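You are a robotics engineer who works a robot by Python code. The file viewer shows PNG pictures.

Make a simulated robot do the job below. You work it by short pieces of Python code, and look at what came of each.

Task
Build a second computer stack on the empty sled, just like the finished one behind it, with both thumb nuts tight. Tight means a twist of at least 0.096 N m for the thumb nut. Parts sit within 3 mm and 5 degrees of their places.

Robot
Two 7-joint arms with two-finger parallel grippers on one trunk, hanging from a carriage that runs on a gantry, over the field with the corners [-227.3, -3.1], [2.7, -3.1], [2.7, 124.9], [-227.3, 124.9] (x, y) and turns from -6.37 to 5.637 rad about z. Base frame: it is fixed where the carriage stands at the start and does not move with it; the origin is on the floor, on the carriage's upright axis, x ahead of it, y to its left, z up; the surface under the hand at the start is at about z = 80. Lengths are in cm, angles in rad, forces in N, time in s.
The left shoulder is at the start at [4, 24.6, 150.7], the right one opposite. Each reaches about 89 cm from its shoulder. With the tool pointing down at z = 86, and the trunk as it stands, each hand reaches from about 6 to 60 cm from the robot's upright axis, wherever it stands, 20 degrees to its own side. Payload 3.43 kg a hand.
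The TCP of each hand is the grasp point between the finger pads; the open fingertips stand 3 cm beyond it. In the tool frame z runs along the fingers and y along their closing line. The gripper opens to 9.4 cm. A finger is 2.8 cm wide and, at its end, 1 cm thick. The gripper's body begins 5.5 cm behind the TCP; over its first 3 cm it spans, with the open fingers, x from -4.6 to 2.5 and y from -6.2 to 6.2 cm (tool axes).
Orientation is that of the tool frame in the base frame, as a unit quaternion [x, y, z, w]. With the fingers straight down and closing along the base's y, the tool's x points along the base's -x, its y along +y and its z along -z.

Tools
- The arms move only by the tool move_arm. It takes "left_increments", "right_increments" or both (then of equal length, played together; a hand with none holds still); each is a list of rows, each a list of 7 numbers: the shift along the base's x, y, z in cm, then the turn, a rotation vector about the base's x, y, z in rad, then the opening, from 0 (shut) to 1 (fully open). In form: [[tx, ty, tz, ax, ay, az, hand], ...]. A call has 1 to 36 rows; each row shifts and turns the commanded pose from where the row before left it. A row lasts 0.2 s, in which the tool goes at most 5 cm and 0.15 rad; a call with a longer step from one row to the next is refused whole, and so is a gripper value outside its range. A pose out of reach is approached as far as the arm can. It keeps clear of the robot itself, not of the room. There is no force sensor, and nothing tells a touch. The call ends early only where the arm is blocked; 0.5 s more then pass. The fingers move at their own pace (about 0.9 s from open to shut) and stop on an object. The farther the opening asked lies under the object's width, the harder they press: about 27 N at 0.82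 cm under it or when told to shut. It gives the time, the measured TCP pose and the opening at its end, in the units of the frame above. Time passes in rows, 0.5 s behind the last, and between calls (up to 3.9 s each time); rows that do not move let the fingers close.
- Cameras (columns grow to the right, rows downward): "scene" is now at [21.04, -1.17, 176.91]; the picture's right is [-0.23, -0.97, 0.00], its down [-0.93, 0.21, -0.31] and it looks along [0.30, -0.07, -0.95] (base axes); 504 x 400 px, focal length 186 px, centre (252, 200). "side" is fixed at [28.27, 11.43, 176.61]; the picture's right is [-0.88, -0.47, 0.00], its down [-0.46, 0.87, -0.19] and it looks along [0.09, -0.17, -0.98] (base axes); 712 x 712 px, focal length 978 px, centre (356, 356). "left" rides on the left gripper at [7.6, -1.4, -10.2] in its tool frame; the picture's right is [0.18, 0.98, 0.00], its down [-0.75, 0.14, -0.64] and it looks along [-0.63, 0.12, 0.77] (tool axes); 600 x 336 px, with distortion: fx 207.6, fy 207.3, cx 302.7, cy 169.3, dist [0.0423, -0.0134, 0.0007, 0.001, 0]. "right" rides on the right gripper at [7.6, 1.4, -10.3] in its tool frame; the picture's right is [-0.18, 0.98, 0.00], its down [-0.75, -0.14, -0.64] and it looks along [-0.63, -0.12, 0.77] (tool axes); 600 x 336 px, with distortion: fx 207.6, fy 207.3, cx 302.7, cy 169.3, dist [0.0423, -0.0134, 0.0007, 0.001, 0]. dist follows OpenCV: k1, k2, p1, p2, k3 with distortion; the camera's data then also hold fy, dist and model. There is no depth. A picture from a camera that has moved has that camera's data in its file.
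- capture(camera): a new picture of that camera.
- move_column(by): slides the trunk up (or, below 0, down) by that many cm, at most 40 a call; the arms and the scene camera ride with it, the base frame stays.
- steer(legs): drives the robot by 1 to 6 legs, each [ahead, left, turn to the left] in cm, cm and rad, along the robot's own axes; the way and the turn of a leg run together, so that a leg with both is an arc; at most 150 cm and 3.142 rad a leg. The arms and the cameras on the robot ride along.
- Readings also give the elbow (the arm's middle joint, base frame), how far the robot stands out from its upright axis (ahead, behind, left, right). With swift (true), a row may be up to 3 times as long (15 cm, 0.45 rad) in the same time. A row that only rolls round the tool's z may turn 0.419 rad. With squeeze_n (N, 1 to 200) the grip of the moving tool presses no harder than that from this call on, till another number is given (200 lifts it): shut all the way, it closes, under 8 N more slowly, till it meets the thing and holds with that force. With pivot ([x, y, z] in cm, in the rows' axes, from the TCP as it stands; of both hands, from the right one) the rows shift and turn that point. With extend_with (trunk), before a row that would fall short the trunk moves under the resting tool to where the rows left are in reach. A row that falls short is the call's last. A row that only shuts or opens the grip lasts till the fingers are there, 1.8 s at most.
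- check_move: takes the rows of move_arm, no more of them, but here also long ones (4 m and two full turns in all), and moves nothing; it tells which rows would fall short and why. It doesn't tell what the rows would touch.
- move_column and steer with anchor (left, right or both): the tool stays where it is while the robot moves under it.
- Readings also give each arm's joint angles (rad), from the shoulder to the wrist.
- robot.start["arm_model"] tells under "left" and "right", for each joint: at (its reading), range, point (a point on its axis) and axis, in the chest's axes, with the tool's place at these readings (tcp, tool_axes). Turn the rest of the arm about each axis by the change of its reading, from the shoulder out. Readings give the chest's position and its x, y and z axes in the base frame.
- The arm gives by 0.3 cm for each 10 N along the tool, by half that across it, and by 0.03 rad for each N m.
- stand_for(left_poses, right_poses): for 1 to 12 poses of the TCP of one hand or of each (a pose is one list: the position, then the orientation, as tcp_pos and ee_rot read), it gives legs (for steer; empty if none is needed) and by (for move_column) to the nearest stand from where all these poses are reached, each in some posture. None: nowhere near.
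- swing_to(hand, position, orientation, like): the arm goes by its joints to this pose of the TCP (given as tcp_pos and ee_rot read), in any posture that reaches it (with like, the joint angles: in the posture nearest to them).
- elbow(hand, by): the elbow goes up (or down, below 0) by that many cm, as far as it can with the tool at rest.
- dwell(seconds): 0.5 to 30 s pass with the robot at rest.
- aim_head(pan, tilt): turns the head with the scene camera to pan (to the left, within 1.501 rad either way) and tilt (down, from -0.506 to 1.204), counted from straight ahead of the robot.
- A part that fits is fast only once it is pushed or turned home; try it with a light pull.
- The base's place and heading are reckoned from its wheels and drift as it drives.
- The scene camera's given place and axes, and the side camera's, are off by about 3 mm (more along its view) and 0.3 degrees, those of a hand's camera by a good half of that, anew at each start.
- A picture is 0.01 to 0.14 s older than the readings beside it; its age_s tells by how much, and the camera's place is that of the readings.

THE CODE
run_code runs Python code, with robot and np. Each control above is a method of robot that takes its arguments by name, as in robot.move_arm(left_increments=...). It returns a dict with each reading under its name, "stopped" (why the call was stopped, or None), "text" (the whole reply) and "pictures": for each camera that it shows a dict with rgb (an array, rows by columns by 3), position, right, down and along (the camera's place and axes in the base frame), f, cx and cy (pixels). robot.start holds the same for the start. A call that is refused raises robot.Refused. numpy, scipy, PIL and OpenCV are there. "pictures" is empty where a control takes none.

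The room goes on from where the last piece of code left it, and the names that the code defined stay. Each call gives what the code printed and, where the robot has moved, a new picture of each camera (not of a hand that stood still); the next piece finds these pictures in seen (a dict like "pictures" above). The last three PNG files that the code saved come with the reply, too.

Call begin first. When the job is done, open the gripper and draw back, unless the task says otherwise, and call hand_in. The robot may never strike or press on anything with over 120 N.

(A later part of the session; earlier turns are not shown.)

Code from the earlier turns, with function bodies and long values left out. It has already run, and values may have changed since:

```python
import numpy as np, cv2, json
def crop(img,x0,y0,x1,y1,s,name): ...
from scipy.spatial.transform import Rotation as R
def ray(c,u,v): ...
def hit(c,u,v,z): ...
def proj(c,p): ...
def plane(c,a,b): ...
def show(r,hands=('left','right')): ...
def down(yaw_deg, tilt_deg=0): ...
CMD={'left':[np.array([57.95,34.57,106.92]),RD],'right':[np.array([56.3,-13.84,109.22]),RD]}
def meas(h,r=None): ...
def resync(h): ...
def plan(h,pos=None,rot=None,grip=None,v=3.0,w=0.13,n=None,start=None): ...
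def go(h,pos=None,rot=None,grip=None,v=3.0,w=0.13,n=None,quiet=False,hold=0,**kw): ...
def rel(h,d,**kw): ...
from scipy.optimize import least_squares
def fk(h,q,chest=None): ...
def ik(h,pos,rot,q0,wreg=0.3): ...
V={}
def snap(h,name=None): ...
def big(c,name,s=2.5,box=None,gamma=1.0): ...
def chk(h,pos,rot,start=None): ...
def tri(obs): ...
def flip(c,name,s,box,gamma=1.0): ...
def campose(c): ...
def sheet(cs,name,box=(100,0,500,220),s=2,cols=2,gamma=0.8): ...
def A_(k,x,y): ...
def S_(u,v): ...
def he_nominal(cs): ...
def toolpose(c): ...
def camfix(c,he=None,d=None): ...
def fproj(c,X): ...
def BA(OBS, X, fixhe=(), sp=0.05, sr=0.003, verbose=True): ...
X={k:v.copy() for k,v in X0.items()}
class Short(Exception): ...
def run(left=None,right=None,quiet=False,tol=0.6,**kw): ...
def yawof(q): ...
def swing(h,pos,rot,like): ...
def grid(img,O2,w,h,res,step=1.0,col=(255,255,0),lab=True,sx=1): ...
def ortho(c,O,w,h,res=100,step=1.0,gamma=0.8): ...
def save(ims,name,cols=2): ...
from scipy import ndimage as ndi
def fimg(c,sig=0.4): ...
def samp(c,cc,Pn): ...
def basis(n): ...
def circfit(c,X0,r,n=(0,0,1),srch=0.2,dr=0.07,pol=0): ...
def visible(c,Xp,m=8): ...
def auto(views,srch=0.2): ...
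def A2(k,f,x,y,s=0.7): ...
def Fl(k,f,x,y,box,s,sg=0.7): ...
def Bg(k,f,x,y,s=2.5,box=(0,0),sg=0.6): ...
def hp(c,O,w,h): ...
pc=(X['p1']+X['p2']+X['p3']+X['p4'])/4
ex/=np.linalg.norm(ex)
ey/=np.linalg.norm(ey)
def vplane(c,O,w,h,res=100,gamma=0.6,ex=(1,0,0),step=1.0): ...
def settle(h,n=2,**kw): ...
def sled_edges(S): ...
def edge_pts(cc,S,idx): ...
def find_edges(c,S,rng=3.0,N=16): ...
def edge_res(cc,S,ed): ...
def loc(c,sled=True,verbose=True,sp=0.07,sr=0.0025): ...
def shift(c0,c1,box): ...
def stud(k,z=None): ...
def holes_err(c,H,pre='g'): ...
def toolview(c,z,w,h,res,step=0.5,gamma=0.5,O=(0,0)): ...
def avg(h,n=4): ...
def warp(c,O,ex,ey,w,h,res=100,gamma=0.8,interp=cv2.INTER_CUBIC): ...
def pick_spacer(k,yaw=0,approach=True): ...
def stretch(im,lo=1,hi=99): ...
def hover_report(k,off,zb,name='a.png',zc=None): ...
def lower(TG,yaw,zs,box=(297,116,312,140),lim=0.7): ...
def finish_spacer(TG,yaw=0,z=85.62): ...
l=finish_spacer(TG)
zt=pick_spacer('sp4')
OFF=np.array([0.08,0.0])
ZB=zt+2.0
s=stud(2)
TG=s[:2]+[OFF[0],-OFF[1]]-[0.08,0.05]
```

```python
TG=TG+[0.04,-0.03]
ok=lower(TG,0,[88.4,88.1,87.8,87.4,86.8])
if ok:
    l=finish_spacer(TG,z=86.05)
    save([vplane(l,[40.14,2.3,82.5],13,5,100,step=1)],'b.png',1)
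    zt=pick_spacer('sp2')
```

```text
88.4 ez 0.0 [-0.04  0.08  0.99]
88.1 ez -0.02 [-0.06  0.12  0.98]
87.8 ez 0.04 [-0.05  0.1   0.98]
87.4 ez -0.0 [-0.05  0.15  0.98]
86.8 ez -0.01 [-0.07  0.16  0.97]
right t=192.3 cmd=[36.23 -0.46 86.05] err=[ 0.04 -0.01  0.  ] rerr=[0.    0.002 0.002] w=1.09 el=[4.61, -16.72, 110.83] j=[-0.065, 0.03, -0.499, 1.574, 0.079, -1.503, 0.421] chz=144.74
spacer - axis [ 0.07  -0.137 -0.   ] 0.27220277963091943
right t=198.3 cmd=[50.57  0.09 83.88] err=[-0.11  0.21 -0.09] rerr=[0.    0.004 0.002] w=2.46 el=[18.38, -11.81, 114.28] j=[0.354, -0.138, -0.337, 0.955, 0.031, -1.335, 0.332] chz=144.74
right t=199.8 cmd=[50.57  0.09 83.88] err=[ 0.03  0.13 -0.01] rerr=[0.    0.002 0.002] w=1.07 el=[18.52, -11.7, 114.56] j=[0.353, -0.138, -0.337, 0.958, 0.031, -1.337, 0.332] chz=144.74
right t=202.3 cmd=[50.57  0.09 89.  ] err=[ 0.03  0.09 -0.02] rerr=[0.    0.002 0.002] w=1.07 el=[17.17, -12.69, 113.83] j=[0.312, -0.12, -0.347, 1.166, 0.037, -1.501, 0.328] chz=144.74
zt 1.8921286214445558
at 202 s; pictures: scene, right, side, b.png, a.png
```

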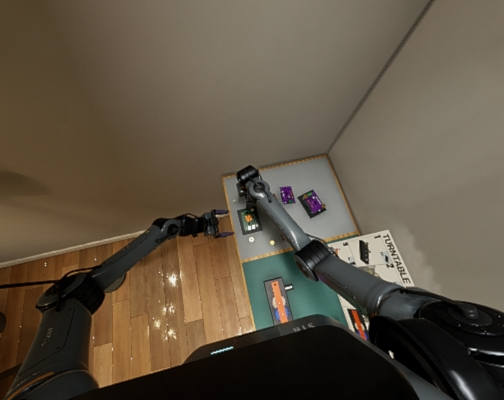

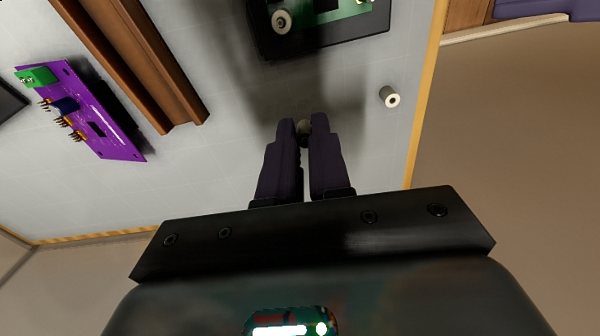

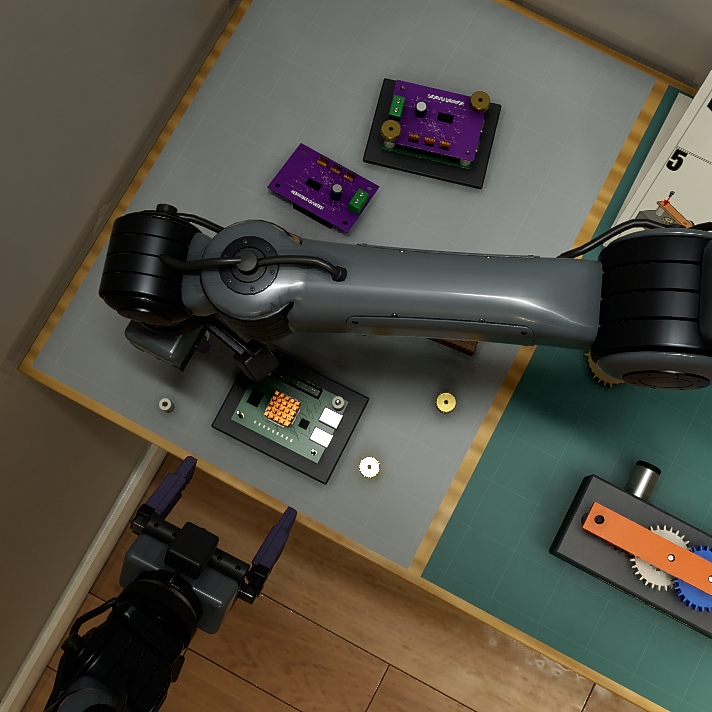

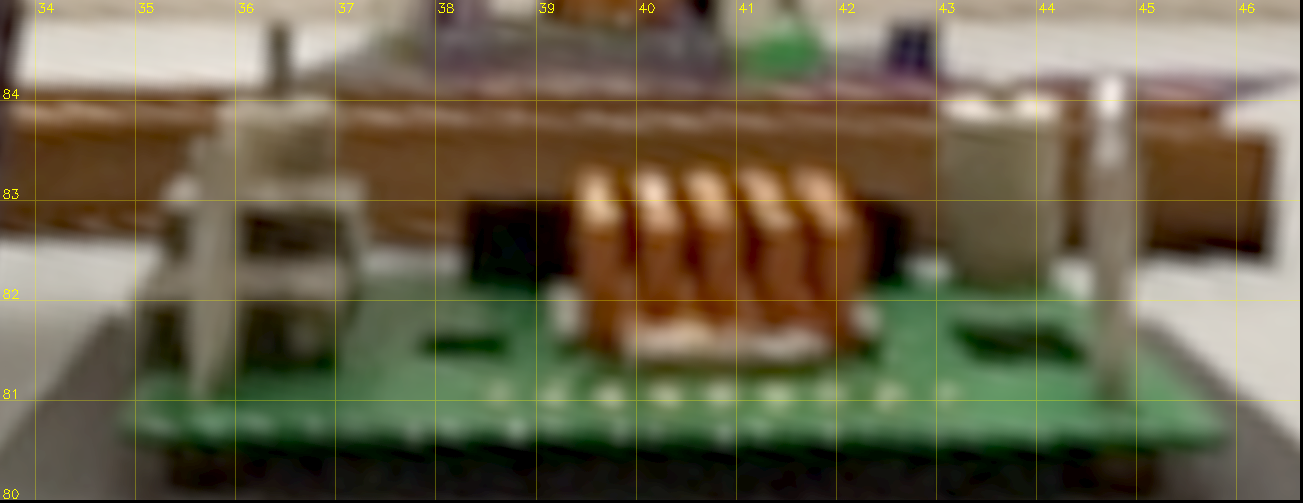

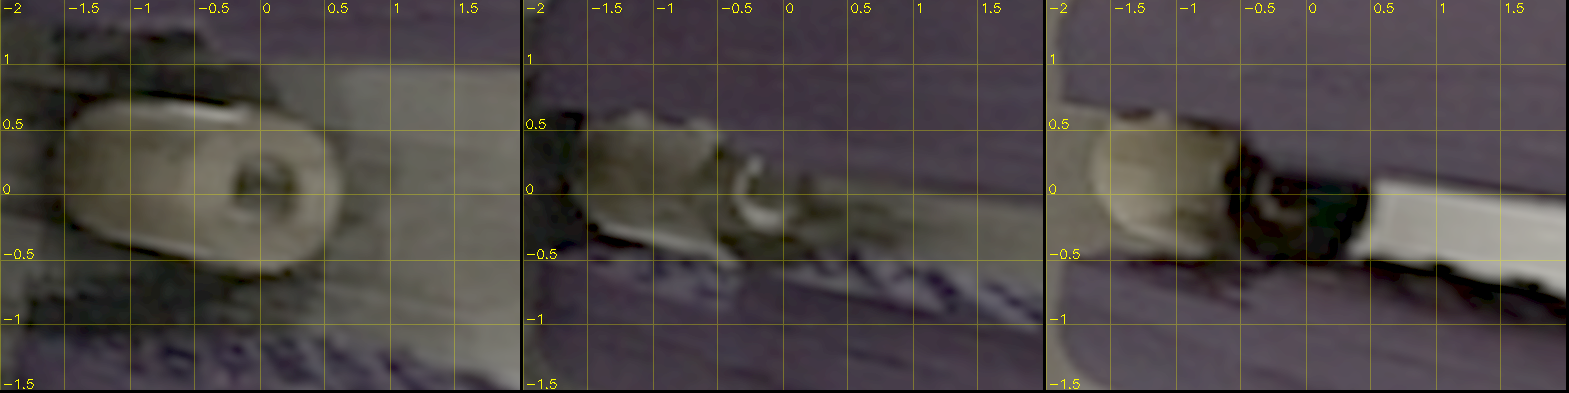

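```python
OFF=np.array([0.06,0.0]);ZB=zt+2.0
s=stud(3);TG=s[:2]+[OFF[0],-OFF[1]]-[0.06,0.06]
go('right',[*CMD['right'][0][:2],90],quiet=True)
go('right',[*TG,90],down(0),v=2.5,quiet=True)
go('right',[*TG,88.15],down(0),v=0.5,hold=1)
e=hover_report(3,OFF,ZB)
```

```text
right t=205.8 cmd=[36.08  4.76 88.15] err=[ 0.04  0.1  -0.11] rerr=[0.    0.002 0.002] w=1.07 el=[6.29, -15.68, 110.88] j=[-0.002, -0.002, -0.634, 1.559, 0.138, -1.557, 0.494] chz=144.74
loc right [] 30 tcp [36.089  4.781 88.161] vs cmd [0.014 0.023 0.011] [-0.0002  0.0014  0.0012] res 0.31
bottom-tip [-0.051 -0.038  0.319]
at 206 s; pictures: scene, right, side, a.png
```

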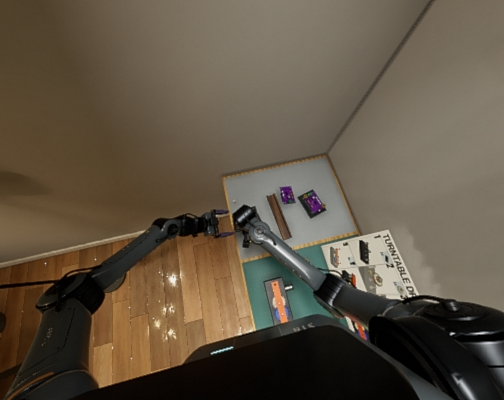

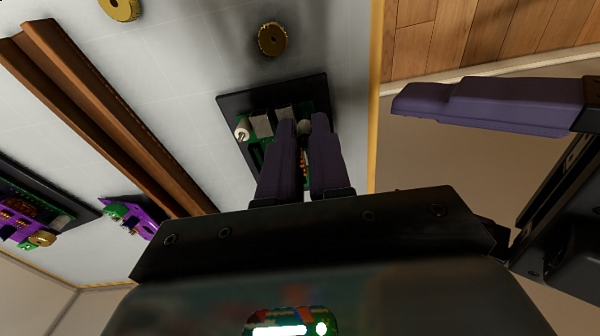

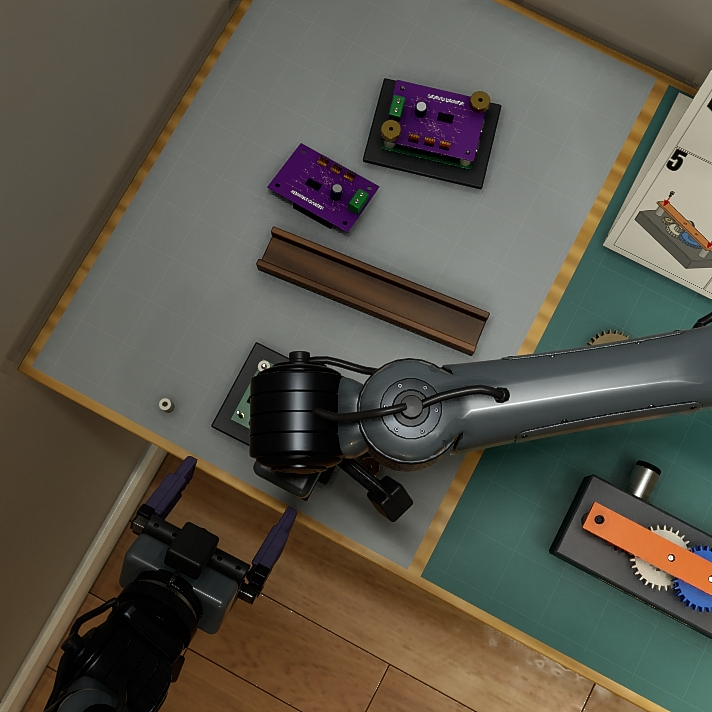

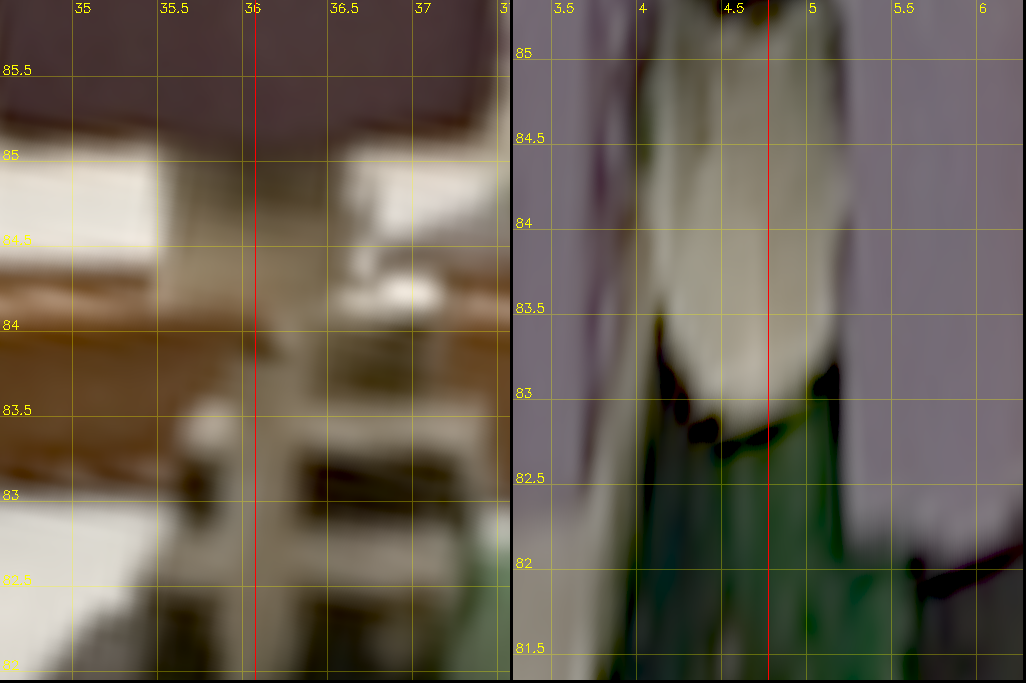

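```python
TG=TG+[0.04,0.05]
ok=lower(TG,0,[87.9,87.6,87.3,86.9,86.4])
if ok:
    l=finish_spacer(TG,z=85.75)
    save([vplane(l,[40.14,2.3,82.5],13,5,100,step=1)],'b.png',1)
    go('right',[44,2,90],quiet=True)
    go('left',[38.5,15,86.5],down(271.5,50))
    zt=pick_spacer('sp3')
```

```text
87.9 ez 0.04 [-0.03  0.02  0.99]
87.6 ez 0.02 [-0.05  0.06  0.99]
87.3 ez 0.04 [-0.08  0.06  0.99]
86.9 ez -0.01 [-0.07  0.08  0.98]
86.4 ez 0.08 [-0.08  0.05  0.98]
right t=210.6 cmd=[36.12  4.81 85.75] err=[0.02 0.1  0.08] rerr=[-0.002  0.004  0.002] w=1.07 el=[6.68, -15.08, 111.12] j=[0.003, -0.016, -0.627, 1.478, 0.136, -1.492, 0.492] chz=144.74
left t=214.2 cmd=[38.5 15.  86.5] err=[0.06 0.18 0.04] rerr=[-0.005  0.002 -0.005] w=9.39 el=[21.4, 50.28, 122.13] j=[0.642, 0.675, -1.478, 1.379, -0.489, 0.243, 0.415] chz=144.74
spacer - axis [ 0.033 -0.061 -0.   ] 0.3056937874421274
right t=217.7 cmd=[51.21  7.43 83.88] err=[0.03 0.13 0.09] rerr=[-0.002  0.004  0.002] w=2.53 el=[22.09, -7.98, 117.28] j=[0.494, -0.241, -0.435, 0.703, -0.026, -1.251, 0.517] chz=144.72
right t=218.9 cmd=[51.21  7.43 83.88] err=[0.04 0.15 0.11] rerr=[-0.002  0.002  0.002] w=1.08 el=[22.09, -7.98, 117.28] j=[0.494, -0.241, -0.435, 0.703, -0.026, -1.25, 0.517] chz=144.72
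right t=221.4 cmd=[51.21  7.43 89.  ] err=[-0.03  0.12 -0.11] rerr=[-0.002  0.004  0.002] w=1.08 el=[20.07, -9.34, 115.58] j=[0.421, -0.209, -0.443, 0.974, -0.028, -1.442, 0.515] chz=144.72
zt 1.8922677378351551
at 221 s; pictures: scene, right, left, side, b.png, a.png
```

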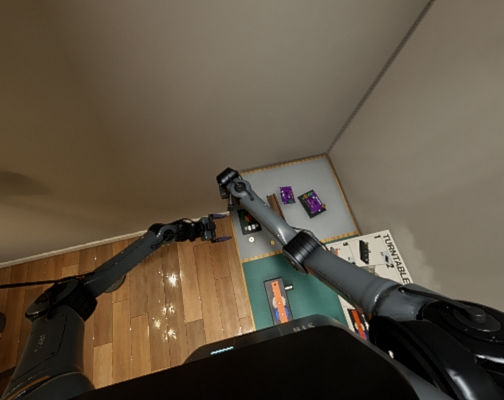

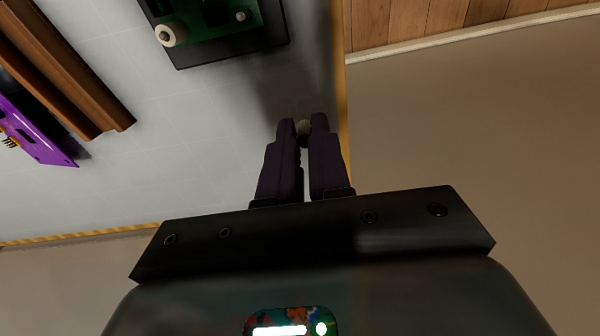

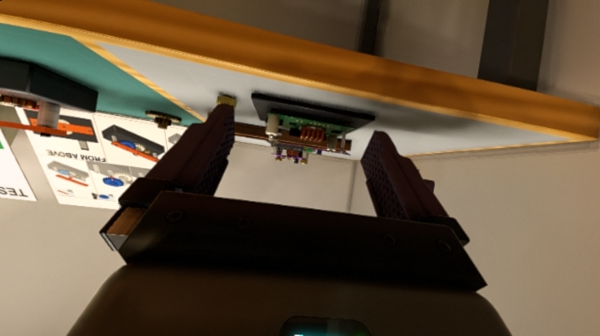

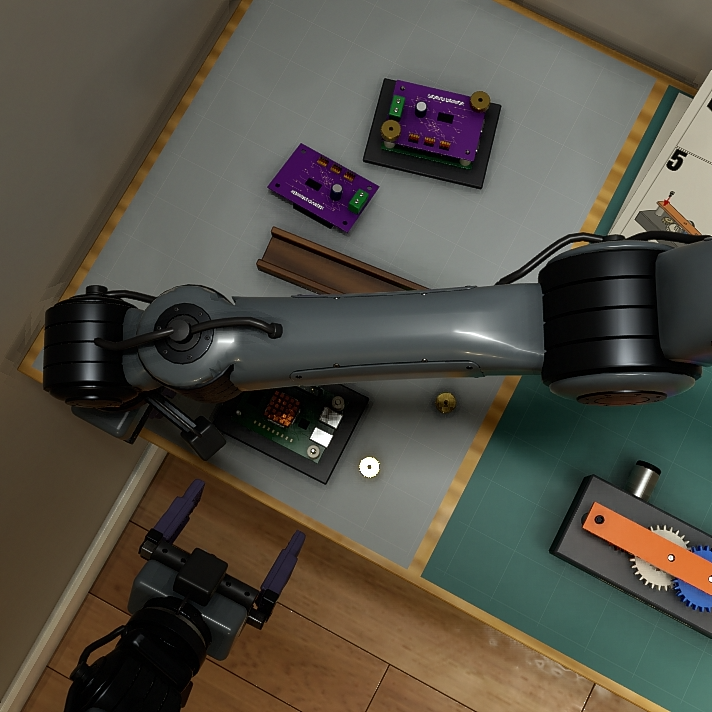

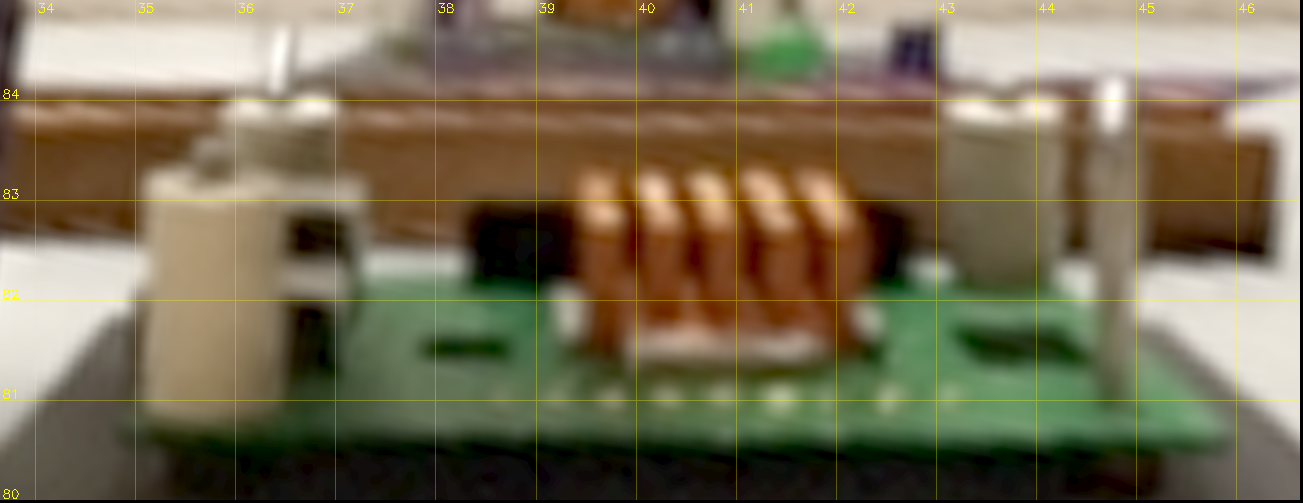

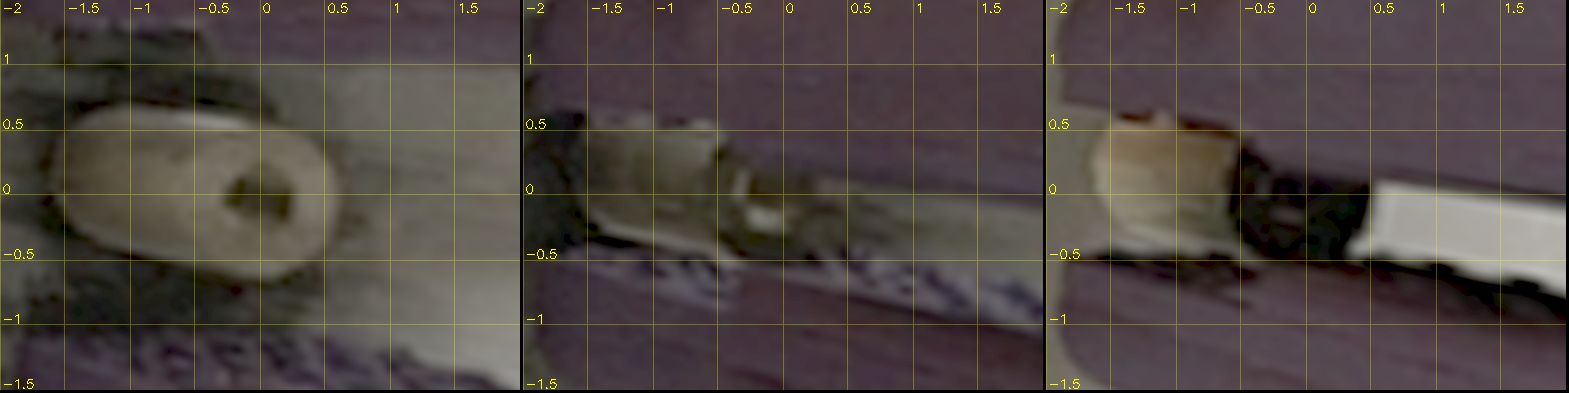

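```python
OFF=np.array([0.05,-0.01]);ZB=zt+2.0
s=stud(4);TG=s[:2]+[OFF[0],-OFF[1]]-[0.05,0.06]
go('right',[*CMD['right'][0][:2],90],quiet=True)
go('right',[*TG,90],down(0),v=2.5,quiet=True)
go('left',[41.5,14,86.5],down(271.5,50),quiet=True)
go('right',[*TG,88.7],down(0),v=0.5,hold=1)
e=hover_report(4,OFF,ZB)
```

```text
right t=225.0 cmd=[44.07  4.95 88.7 ] err=[0.1  0.12 0.01] rerr=[-0.002  0.002  0.002] w=1.08 el=[12.33, -12.66, 112.32] j=[0.183, -0.099, -0.503, 1.325, -0.017, -1.534, 0.529] chz=144.72
loc right [] 21 tcp [44.13   5.008 88.683] vs cmd [ 0.057  0.058 -0.017] [-0.0016  0.0008  0.0019] res 0.1
bottom-tip [ 0.004 -0.008  0.29 ]
at 225 s; pictures: scene, right, left, side, a.png
```

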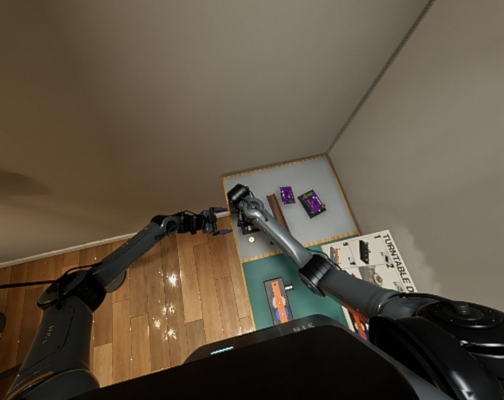

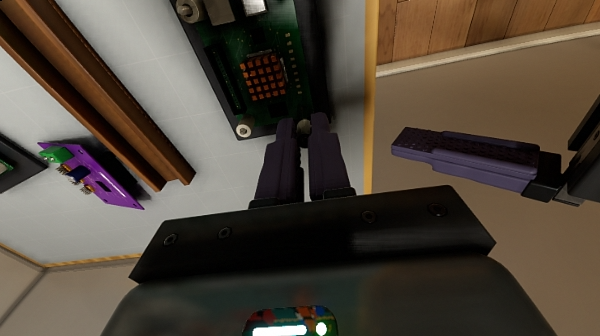

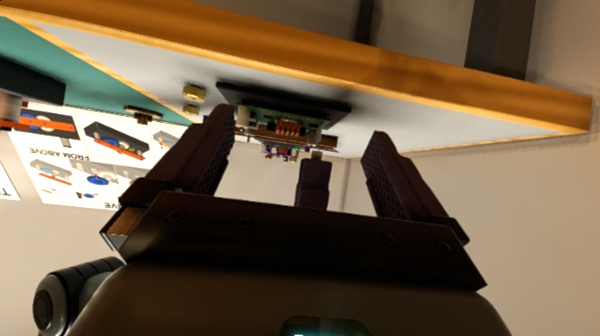

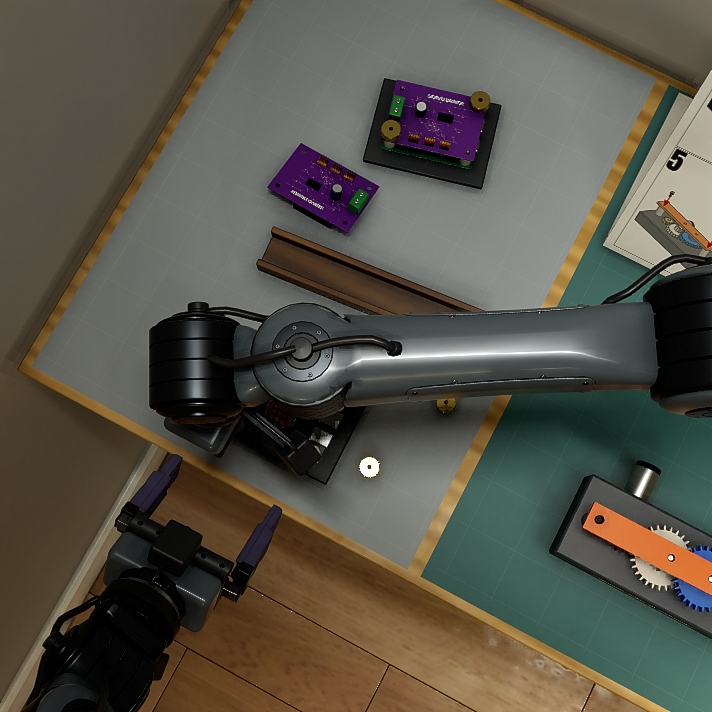

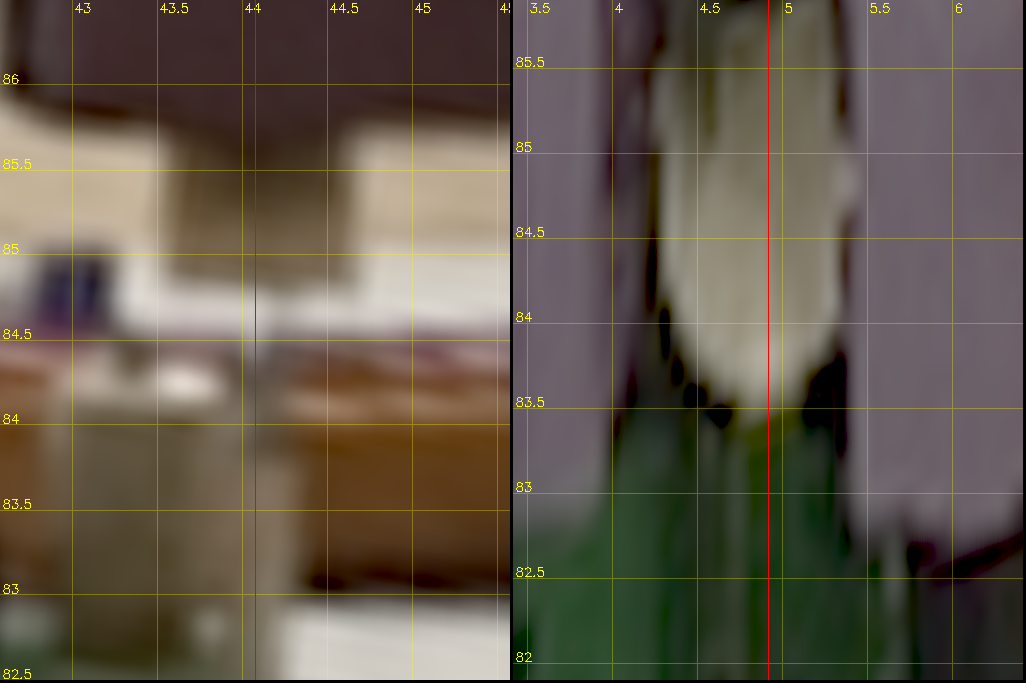

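```python
TG=TG+[0.0,0.02]
ok=lower(TG,0,[88.4,88.1,87.8,87.4,86.8])
if ok:
    l=finish_spacer(TG,z=85.62)
    save([vplane(l,[40.14,2.3,82.5],13,5,100,step=1)],'b.png',1)
    go('right',[44,-6,92],down(0),grip=1.0)
    go('right',[50,-20,91],down(0));snap('right','p3')
    go('right',[48.4,-19,90],down(88),w=0.14);snap('right','p4')
    s=snap('side','S1');save([ortho(s,[40.14,2.3,83.55],13,10,90)],'c.png',1)
```

```text
88.4 ez -0.04 [0.02 0.14 0.98]
88.1 ez -0.0 [-0.02  0.15  0.98]
87.8 ez -0.01 [-0.02  0.18  0.98]
87.4 ez 0.04 [-0.06  0.23  0.98]
86.8 ez -0.01 [-0.17  0.24  0.91]
right t=230.6 cmd=[44.07  4.97 85.62] err=[0.07 0.1  0.05] rerr=[-0.002  0.002  0.002] w=1.09 el=[13.41, -12.55, 112.42] j=[0.199, -0.108, -0.503, 1.218, -0.016, -1.445, 0.529] chz=144.72
right t=233.8 cmd=[44. -6. 92.] err=[-0.07  0.09  0.06] rerr=[ 0.006 -0.002  0.002] w=9.39 el=[9.39, -15.6, 111.14] j=[0.061, -0.028, -0.253, 1.593, -0.094, -1.655, 0.347] chz=144.72
right t=235.4 cmd=[ 50. -20.  91.] err=[ 0.04  0.08 -0.12] rerr=[0.006 0.    0.002] w=9.39 el=[13.84, -18.27, 112.44] j=[0.206, 0.01, 0.093, 1.391, -0.188, -1.597, 0.094] chz=144.72
right t=237.9 cmd=[ 48.4 -19.   90. ] err=[-0.07  0.09  0.03] rerr=[-0.001 -0.001  0.004] w=9.39 el=[15.1, -19.64, 112.36] j=[0.229, 0.051, 0.148, 1.328, -0.908, -1.555, -0.785] chz=144.72
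at 238 s; pictures: scene, right, side, b.png, c.png
```

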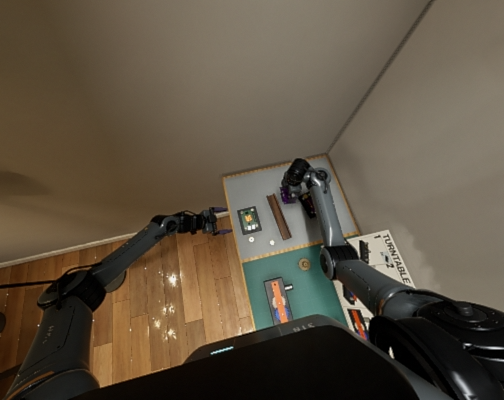

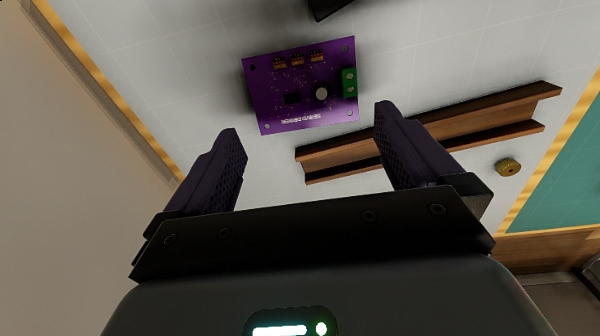

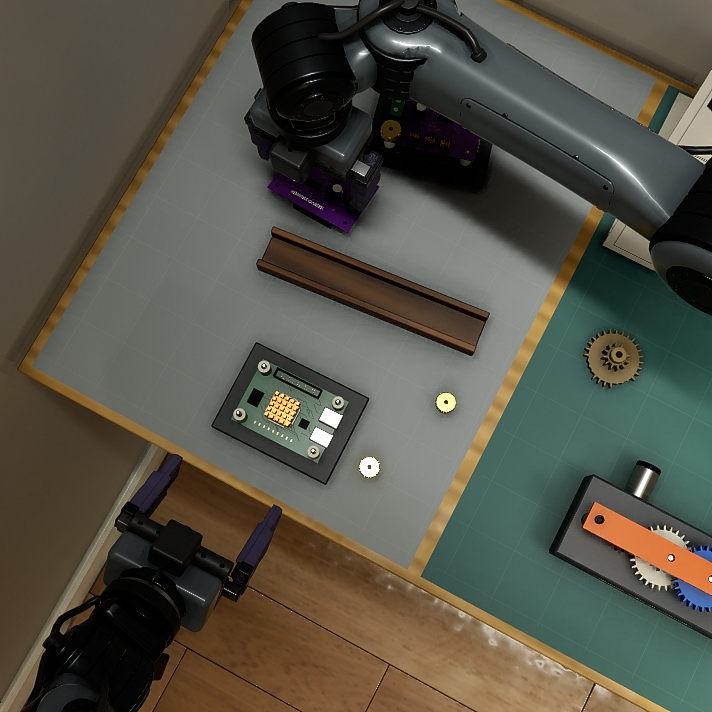

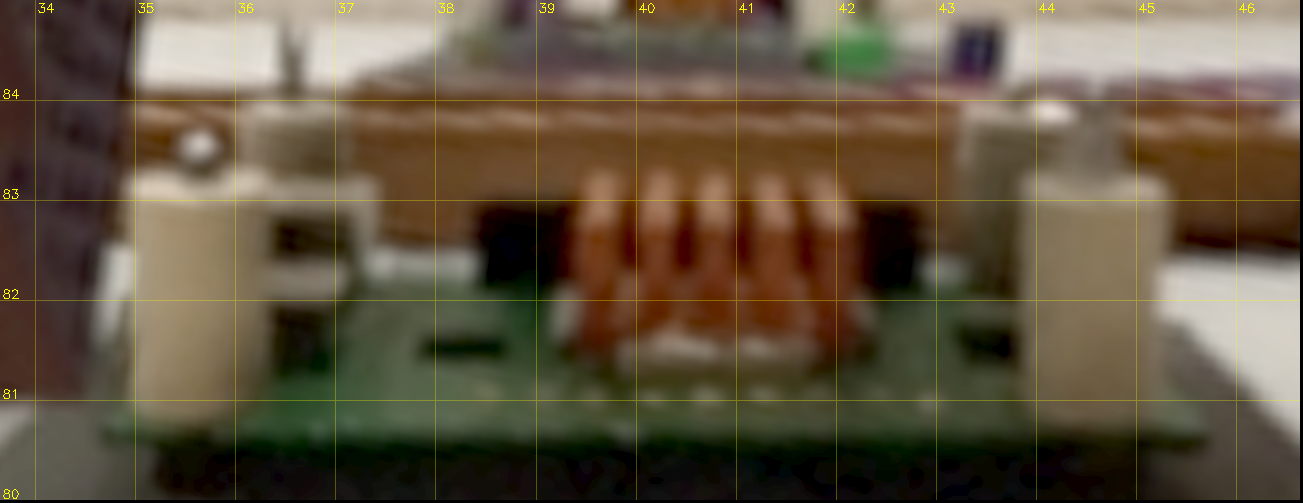

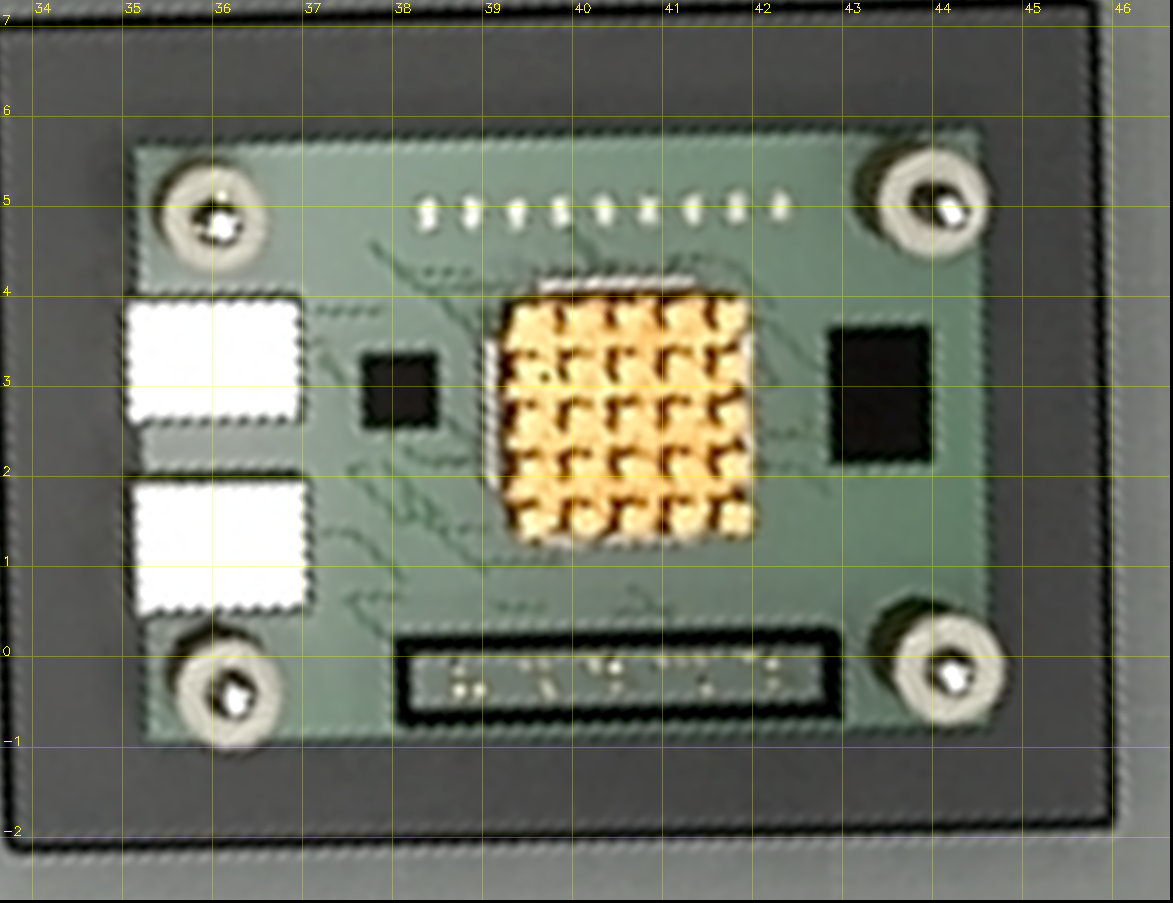

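```python
for k in ('p3','p4'): loc(V[k],sled=False)
def rect_edges(c,O,Q,L=9.6,W=6.8,t=0.16,rng=3.0,N=14,test=None):
    # silhouette samples of a thin board; O = centre of top face
    cc=camfix(c);im=fimg(c);H_,W_=im.shape[:2];out=[];M=Q.as_matrix()
    for ax,sg,h,half in ((0,1,L/2,W/2),(0,-1,L/2,W/2),(1,1,W/2,L/2),(1,-1,W/2,L/2)):
        n=np.zeros(3);n[ax]=sg;d=np.zeros(3);d[1-ax]=1
        near=(M.T@(cc['position']-O)-n*h)@n>0
        for s_ in np.linspace(-.93,.93,N):
            pl=n*h+d*s_*half+[0,0,-t if near else 0];p=O+M@pl
            uv=fproj(cc,np.array([p,p+M@d*.2,p+M@n*.2]));tg=uv[1]-uv[0];tg/=np.linalg.norm(tg);nr=np.array([-tg[1],tg[0]]);nr*=np.sign(nr@(uv[2]-uv[0]))
            if not(7<uv[0,0]<W_-7 and 7<uv[0,1]<H_-7): continue
            s=np.arange(-rng-2,rng+2.01,.25);pp=uv[0]+s[:,None,None]*nr+np.arange(-2,2.1,1)[None,:,None]*tg
            pr=np.stack([ndi.map_coordinates(im[...,k],[pp[...,1],pp[...,0]],order=1).mean(1) for k in range(3)],1)
            pg=pr[:,1];dd=pg[4:]-pg[:-4];sd=s[2:-2];j=np.argmax(np.where(abs(sd)<=rng,dd,-1))
            if dd[j]<0.04 or j<6 or j>len(dd)-7: continue
            ii=pr[max(j+2-8,0)];o=pr[min(j+2+8,len(s)-1)]
            if not(ii[2]>1.6*ii[1] and ii[0]>1.4*ii[1]) or np.ptp(o)>0.25*o.mean(): continue
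            w=np.clip(dd[j-5:j+6]-0.4*dd[j],0,None);sj=(w*sd[j-5:j+6]).sum()/w.sum()
            out.append((pl,uv[0]+sj*nr,nr))
    return out
def fit_rect(cs,O,Q,iters=2):
    for it in range(iters):
        E=[(camfix(c),rect_edges(c,O,Q)) for c in cs]
        def f(x):
            q=R.from_rotvec(x[3:6])*Q;res=[]
            for cc,ed in E:
                if not ed: continue
                pl=np.array([e[0] for e in ed]);uv=fproj(cc,O+x[:3]+q.apply(pl))
                res.append(((uv-np.array([e[1] for e in ed]))*np.array([e[2] for e in ed])).sum(1)+x[6])
            return np.concatenate(res)
        s=least_squares(f,np.zeros(7),loss='soft_l1',f_scale=.3,x_scale=[.1]*3+[.01]*3+[1]);O=O+s.x[:3];Q=R.from_rotvec(s.x[3:6])*Q
    print('n',[len(e[1]) for e in E],'med',np.median(abs(s.fun)).round(2),'bias',s.x[6].round(2),O.round(3),Q.as_euler('ZYX',degrees=True).round(2))
    return O,Q
PO,PQ=pc+[0,0,0.05],R.from_matrix(np.array([ex,ey,np.cross(ex,ey)]).T)
PO,PQ=fit_rect([V[k] for k in ['p1','p2','p3','p4','m1','m3','S0']],PO,PQ)
print('cap local',PQ.inv().apply(X['cap']-PO))
M=PQ.as_matrix();print('low edge',PO+M@[0,-3.4,-.16])
save([grid(warp(V[k],PO+M[:,2]*1.45,M[:,0],M[:,1],11,8.5,70,0.6),[0,0],11,8.5,70) for k in ['p1','p3','p4','S0']],'a.png')
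```

```text
loc right ['mn4'] 0 tcp [ 50.028 -19.948  90.927] vs cmd [ 0.028  0.052 -0.073] [ 0.0043 -0.0004  0.0016] res 0.07
loc right [] 0 tcp [ 48.394 -18.962  89.988] vs cmd [-0.006  0.038 -0.012] [-0.0033 -0.0004  0.0029] res None
n [22, 52, 45, 34, 40, 48, 39] med 0.15 bias 0.15 [ 48.361 -19.883  80.976] [-2.37  0.28 16.15]
cap local [-1.61922827  0.40027857  1.52038392]
low edge [ 48.22276902 -23.10120526  79.87712867]
at 238 s; pictures: a.png
```

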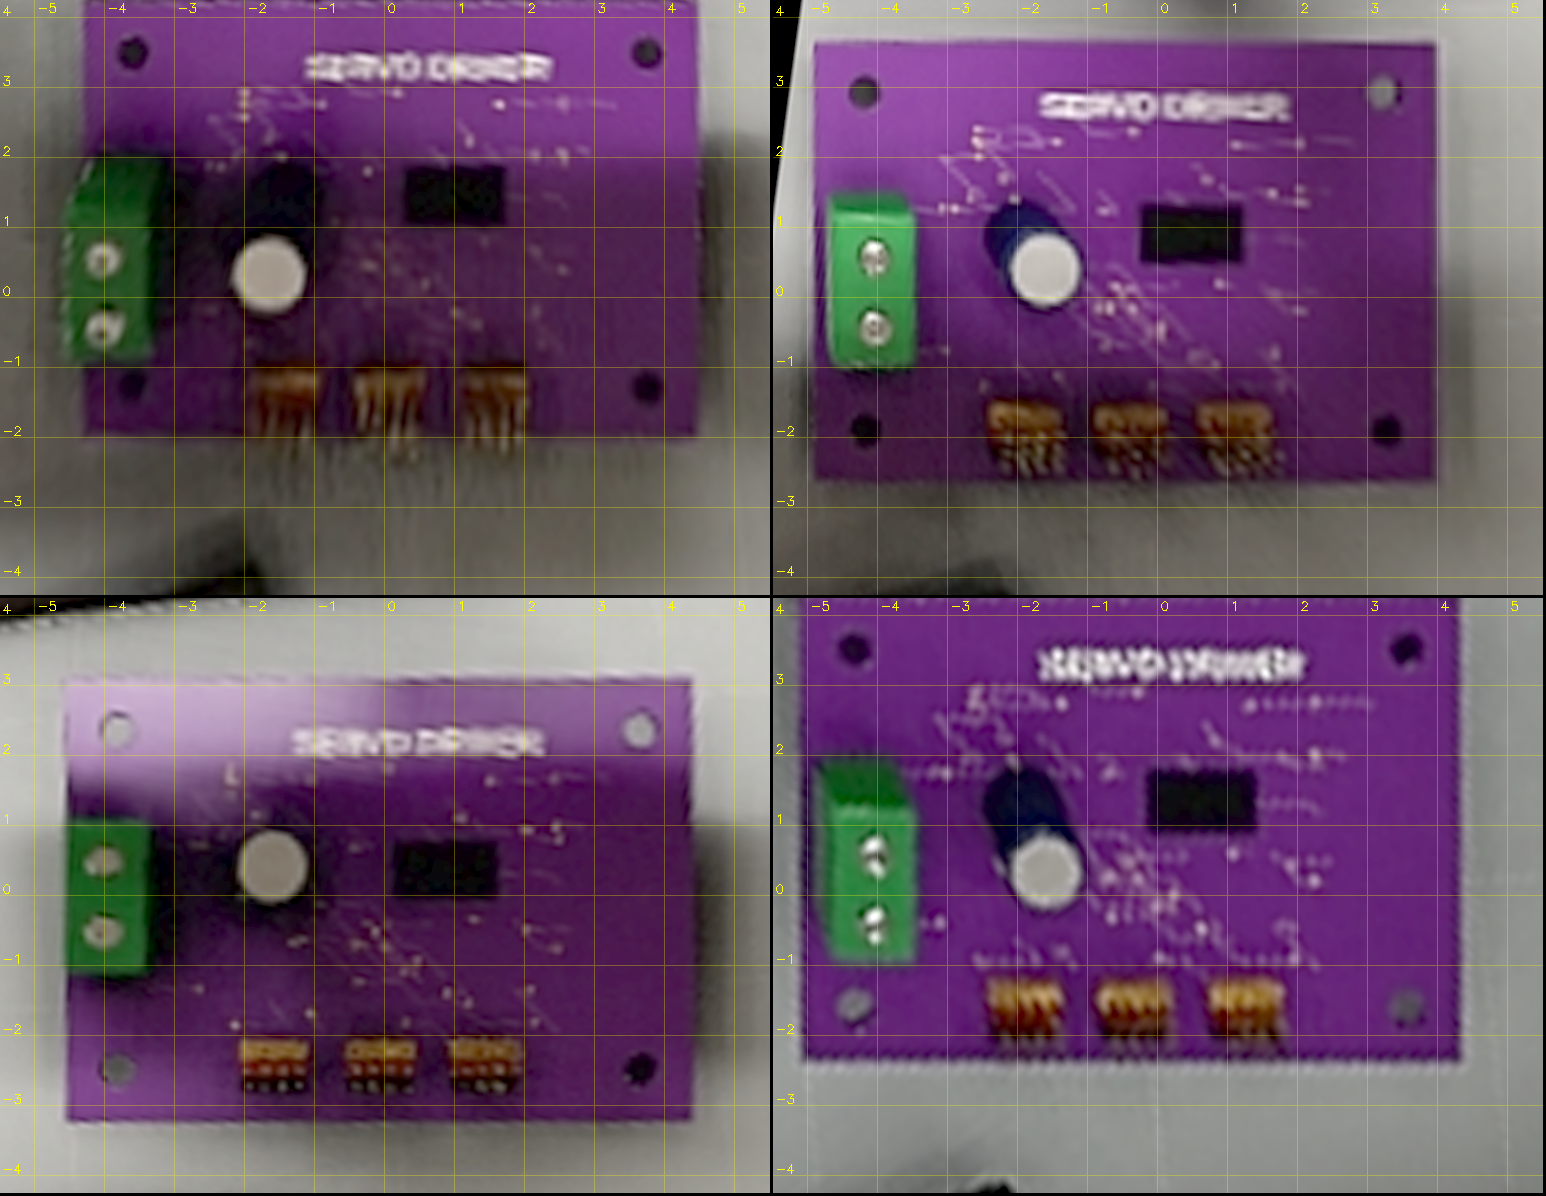

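```python
PQg=R.from_euler('ZYX',[-2.37,0.1,15.7],degrees=True);M=PQg.as_matrix();nrm=M[:,2]
QG=R.from_matrix(np.array([M[:,0],-M[:,1],-M[:,2]]).T)
captop=X['cap'].copy()
PG=captop+M[:,0]*0.2+nrm*(2.97+0.25-1.45)
print(PG)
go('right',[47,-20.5,91],down(135),grip=0.25)
go('right',[47,-20.5,91],down(177.6))
chk('right',PG+nrm*3,QG)
```

```text
[ 46.93251018 -20.34149772  84.25963509]
right t=239.8 cmd=[ 47.  -20.5  91. ] err=[ 0.02 -0.01  0.02] rerr=[-0. -0. -0.] w=5.59 el=[15.17, -19.61, 112.72] j=[0.246, 0.038, 0.258, 1.333, -1.237, -1.6, -1.377] chz=144.72
right t=241.5 cmd=[ 47.  -20.5  91. ] err=[-0.11  0.17 -0.01] rerr=[-0.002  0.002 -0.002] w=2.36 el=[15.32, -19.36, 112.5] j=[0.243, 0.035, 0.258, 1.337, -1.225, -1.604, -2.133] chz=144.75
every row is in reach
at 241 s; pictures: scene, right, side
```

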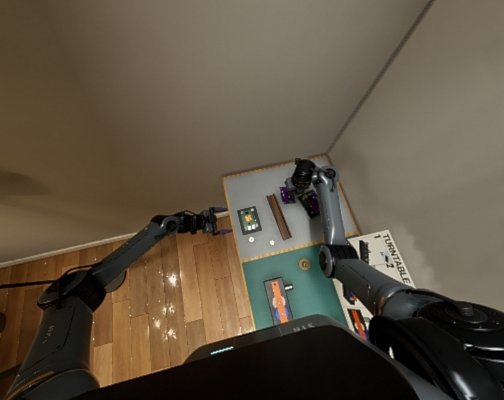

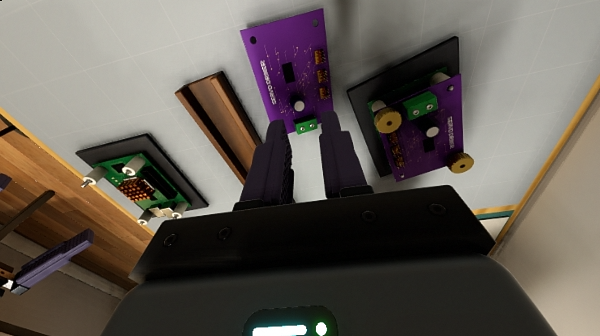

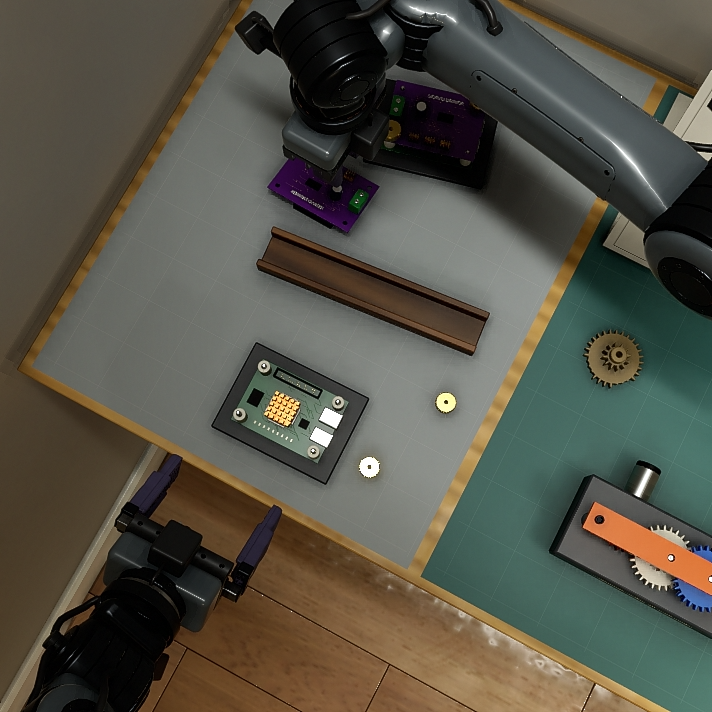

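```python
c=snap('right','p5');loc(c,sled=False)
go('right',PG+nrm*4,QG,v=1.5,w=0.08)
go('right',PG+nrm*2,QG,v=0.7,hold=1)
c=snap('right','p6');tp,tq=loc(c,sled=False)
O2,Q2=fit_rect([c],PO,PQ);print('board in tool',tq.inv().apply(O2-tp).round(3),(tq.inv()*Q2*R.from_euler('x',180,degrees=True)).as_rotvec().round(4))
zc=-(captop-tp)@nrm;print(zc)
save([toolview(c,zc,7,6,130)],'a.png',1)
```

```text
loc right [] 0 tcp [ 46.931 -20.408  90.989] vs cmd [-0.069  0.092 -0.011] [-0.001   0.0009 -0.0013] res None
right t=242.8 cmd=[ 46.89 -21.42  88.11] err=[-0.    0.11 -0.05] rerr=[ 0.005 -0.    -0.001] w=2.36 el=[16.45, -19.17, 113.16] j=[0.298, 0.002, 0.539, 1.154, -1.265, -1.468, -2.351] chz=144.74
right t=244.0 cmd=[ 46.91 -20.88  86.19] err=[-0.08  0.01  0.  ] rerr=[ 0.003 -0.    -0.001] w=2.36 el=[15.88, -20.82, 112.9] j=[0.274, 0.051, 0.428, 1.11, -1.155, -1.365, -2.384] chz=144.74
loc right [] 0 tcp [ 46.896 -20.867  86.176] vs cmd [-0.017  0.015 -0.009] [ 0.0022 -0.0002 -0.0001] res None
Traceback (most recent call last):
  File "code55", line 6, in <module>
    O2,Q2=fit_rect([c],PO,PQ);print('board in tool',tq.inv().apply(O2-tp).round(3),(tq.inv()*Q2*R.from_euler('x',180,degrees=True)).as_rotvec().round(4))
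          ~~~~~~~~^^^^^^^^^^^
  File "code53", line 32, in fit_rect
    s=least_squares(f,np.zeros(7),loss='soft_l1',f_scale=.3,x_scale=[.1]*3+[.01]*3+[1]);O=O+s.x[:3];Q=R.from_rotvec(s.x[3:6])*Q
  File "code53", line 31, in f
    return np.concatenate(res)
           ~~~~~~~~~~~~~~^^^^^
ValueError: need at least one array to concatenate
at 244 s; pictures: scene, right, side
```

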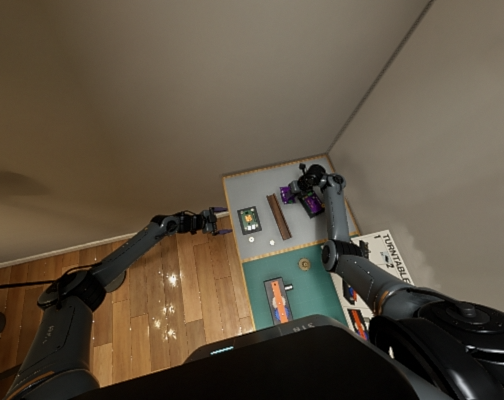

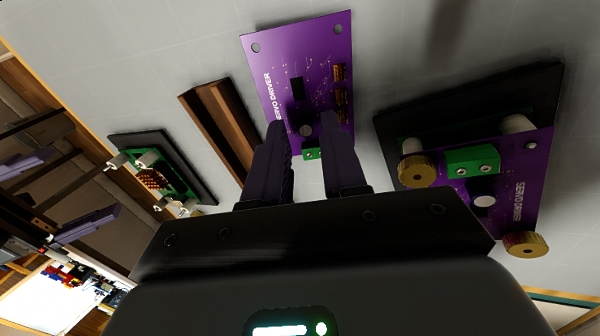

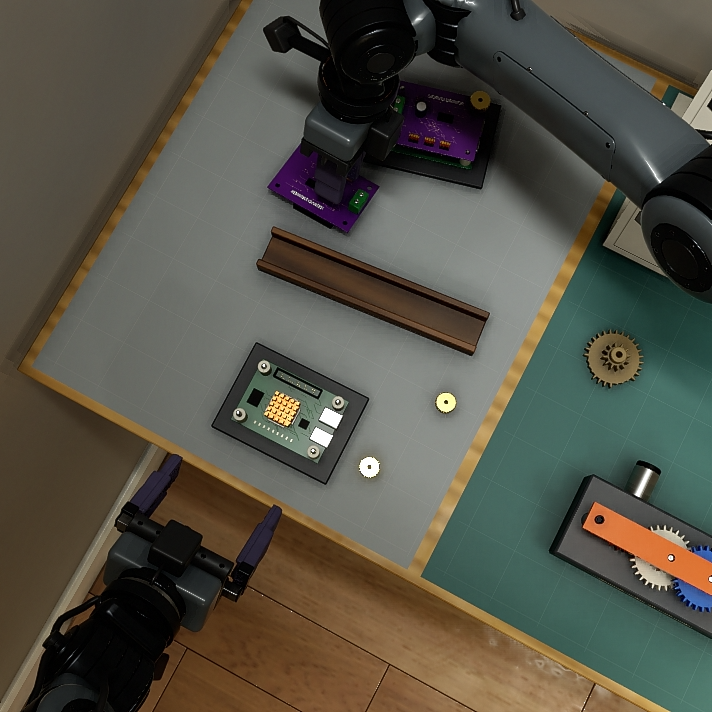

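```python
c=V['p6'];tp,tq=camfix(c)['tool']
zc=-(captop-tp)@nrm;print(zc, tq.inv().apply(captop-tp), tq.inv().apply(PO-tp))
Mq=PQ.as_matrix()
save([toolview(c,zc,5,5,130),grid(warp(c,PO,Mq[:,0],Mq[:,1],11,8.5,75,0.6),[0,0],11,8.5,75),grid(warp(V['p5'],PO,Mq[:,0],Mq[:,1],11,8.5,75,0.6),[0,0],11,8.5,75)],'a.png',2)
```

```text
3.757199114692448 [-0.18235001  0.01956421  3.75715011] [1.43173646 0.41257607 5.28487945]
at 244 s; pictures: a.png
```

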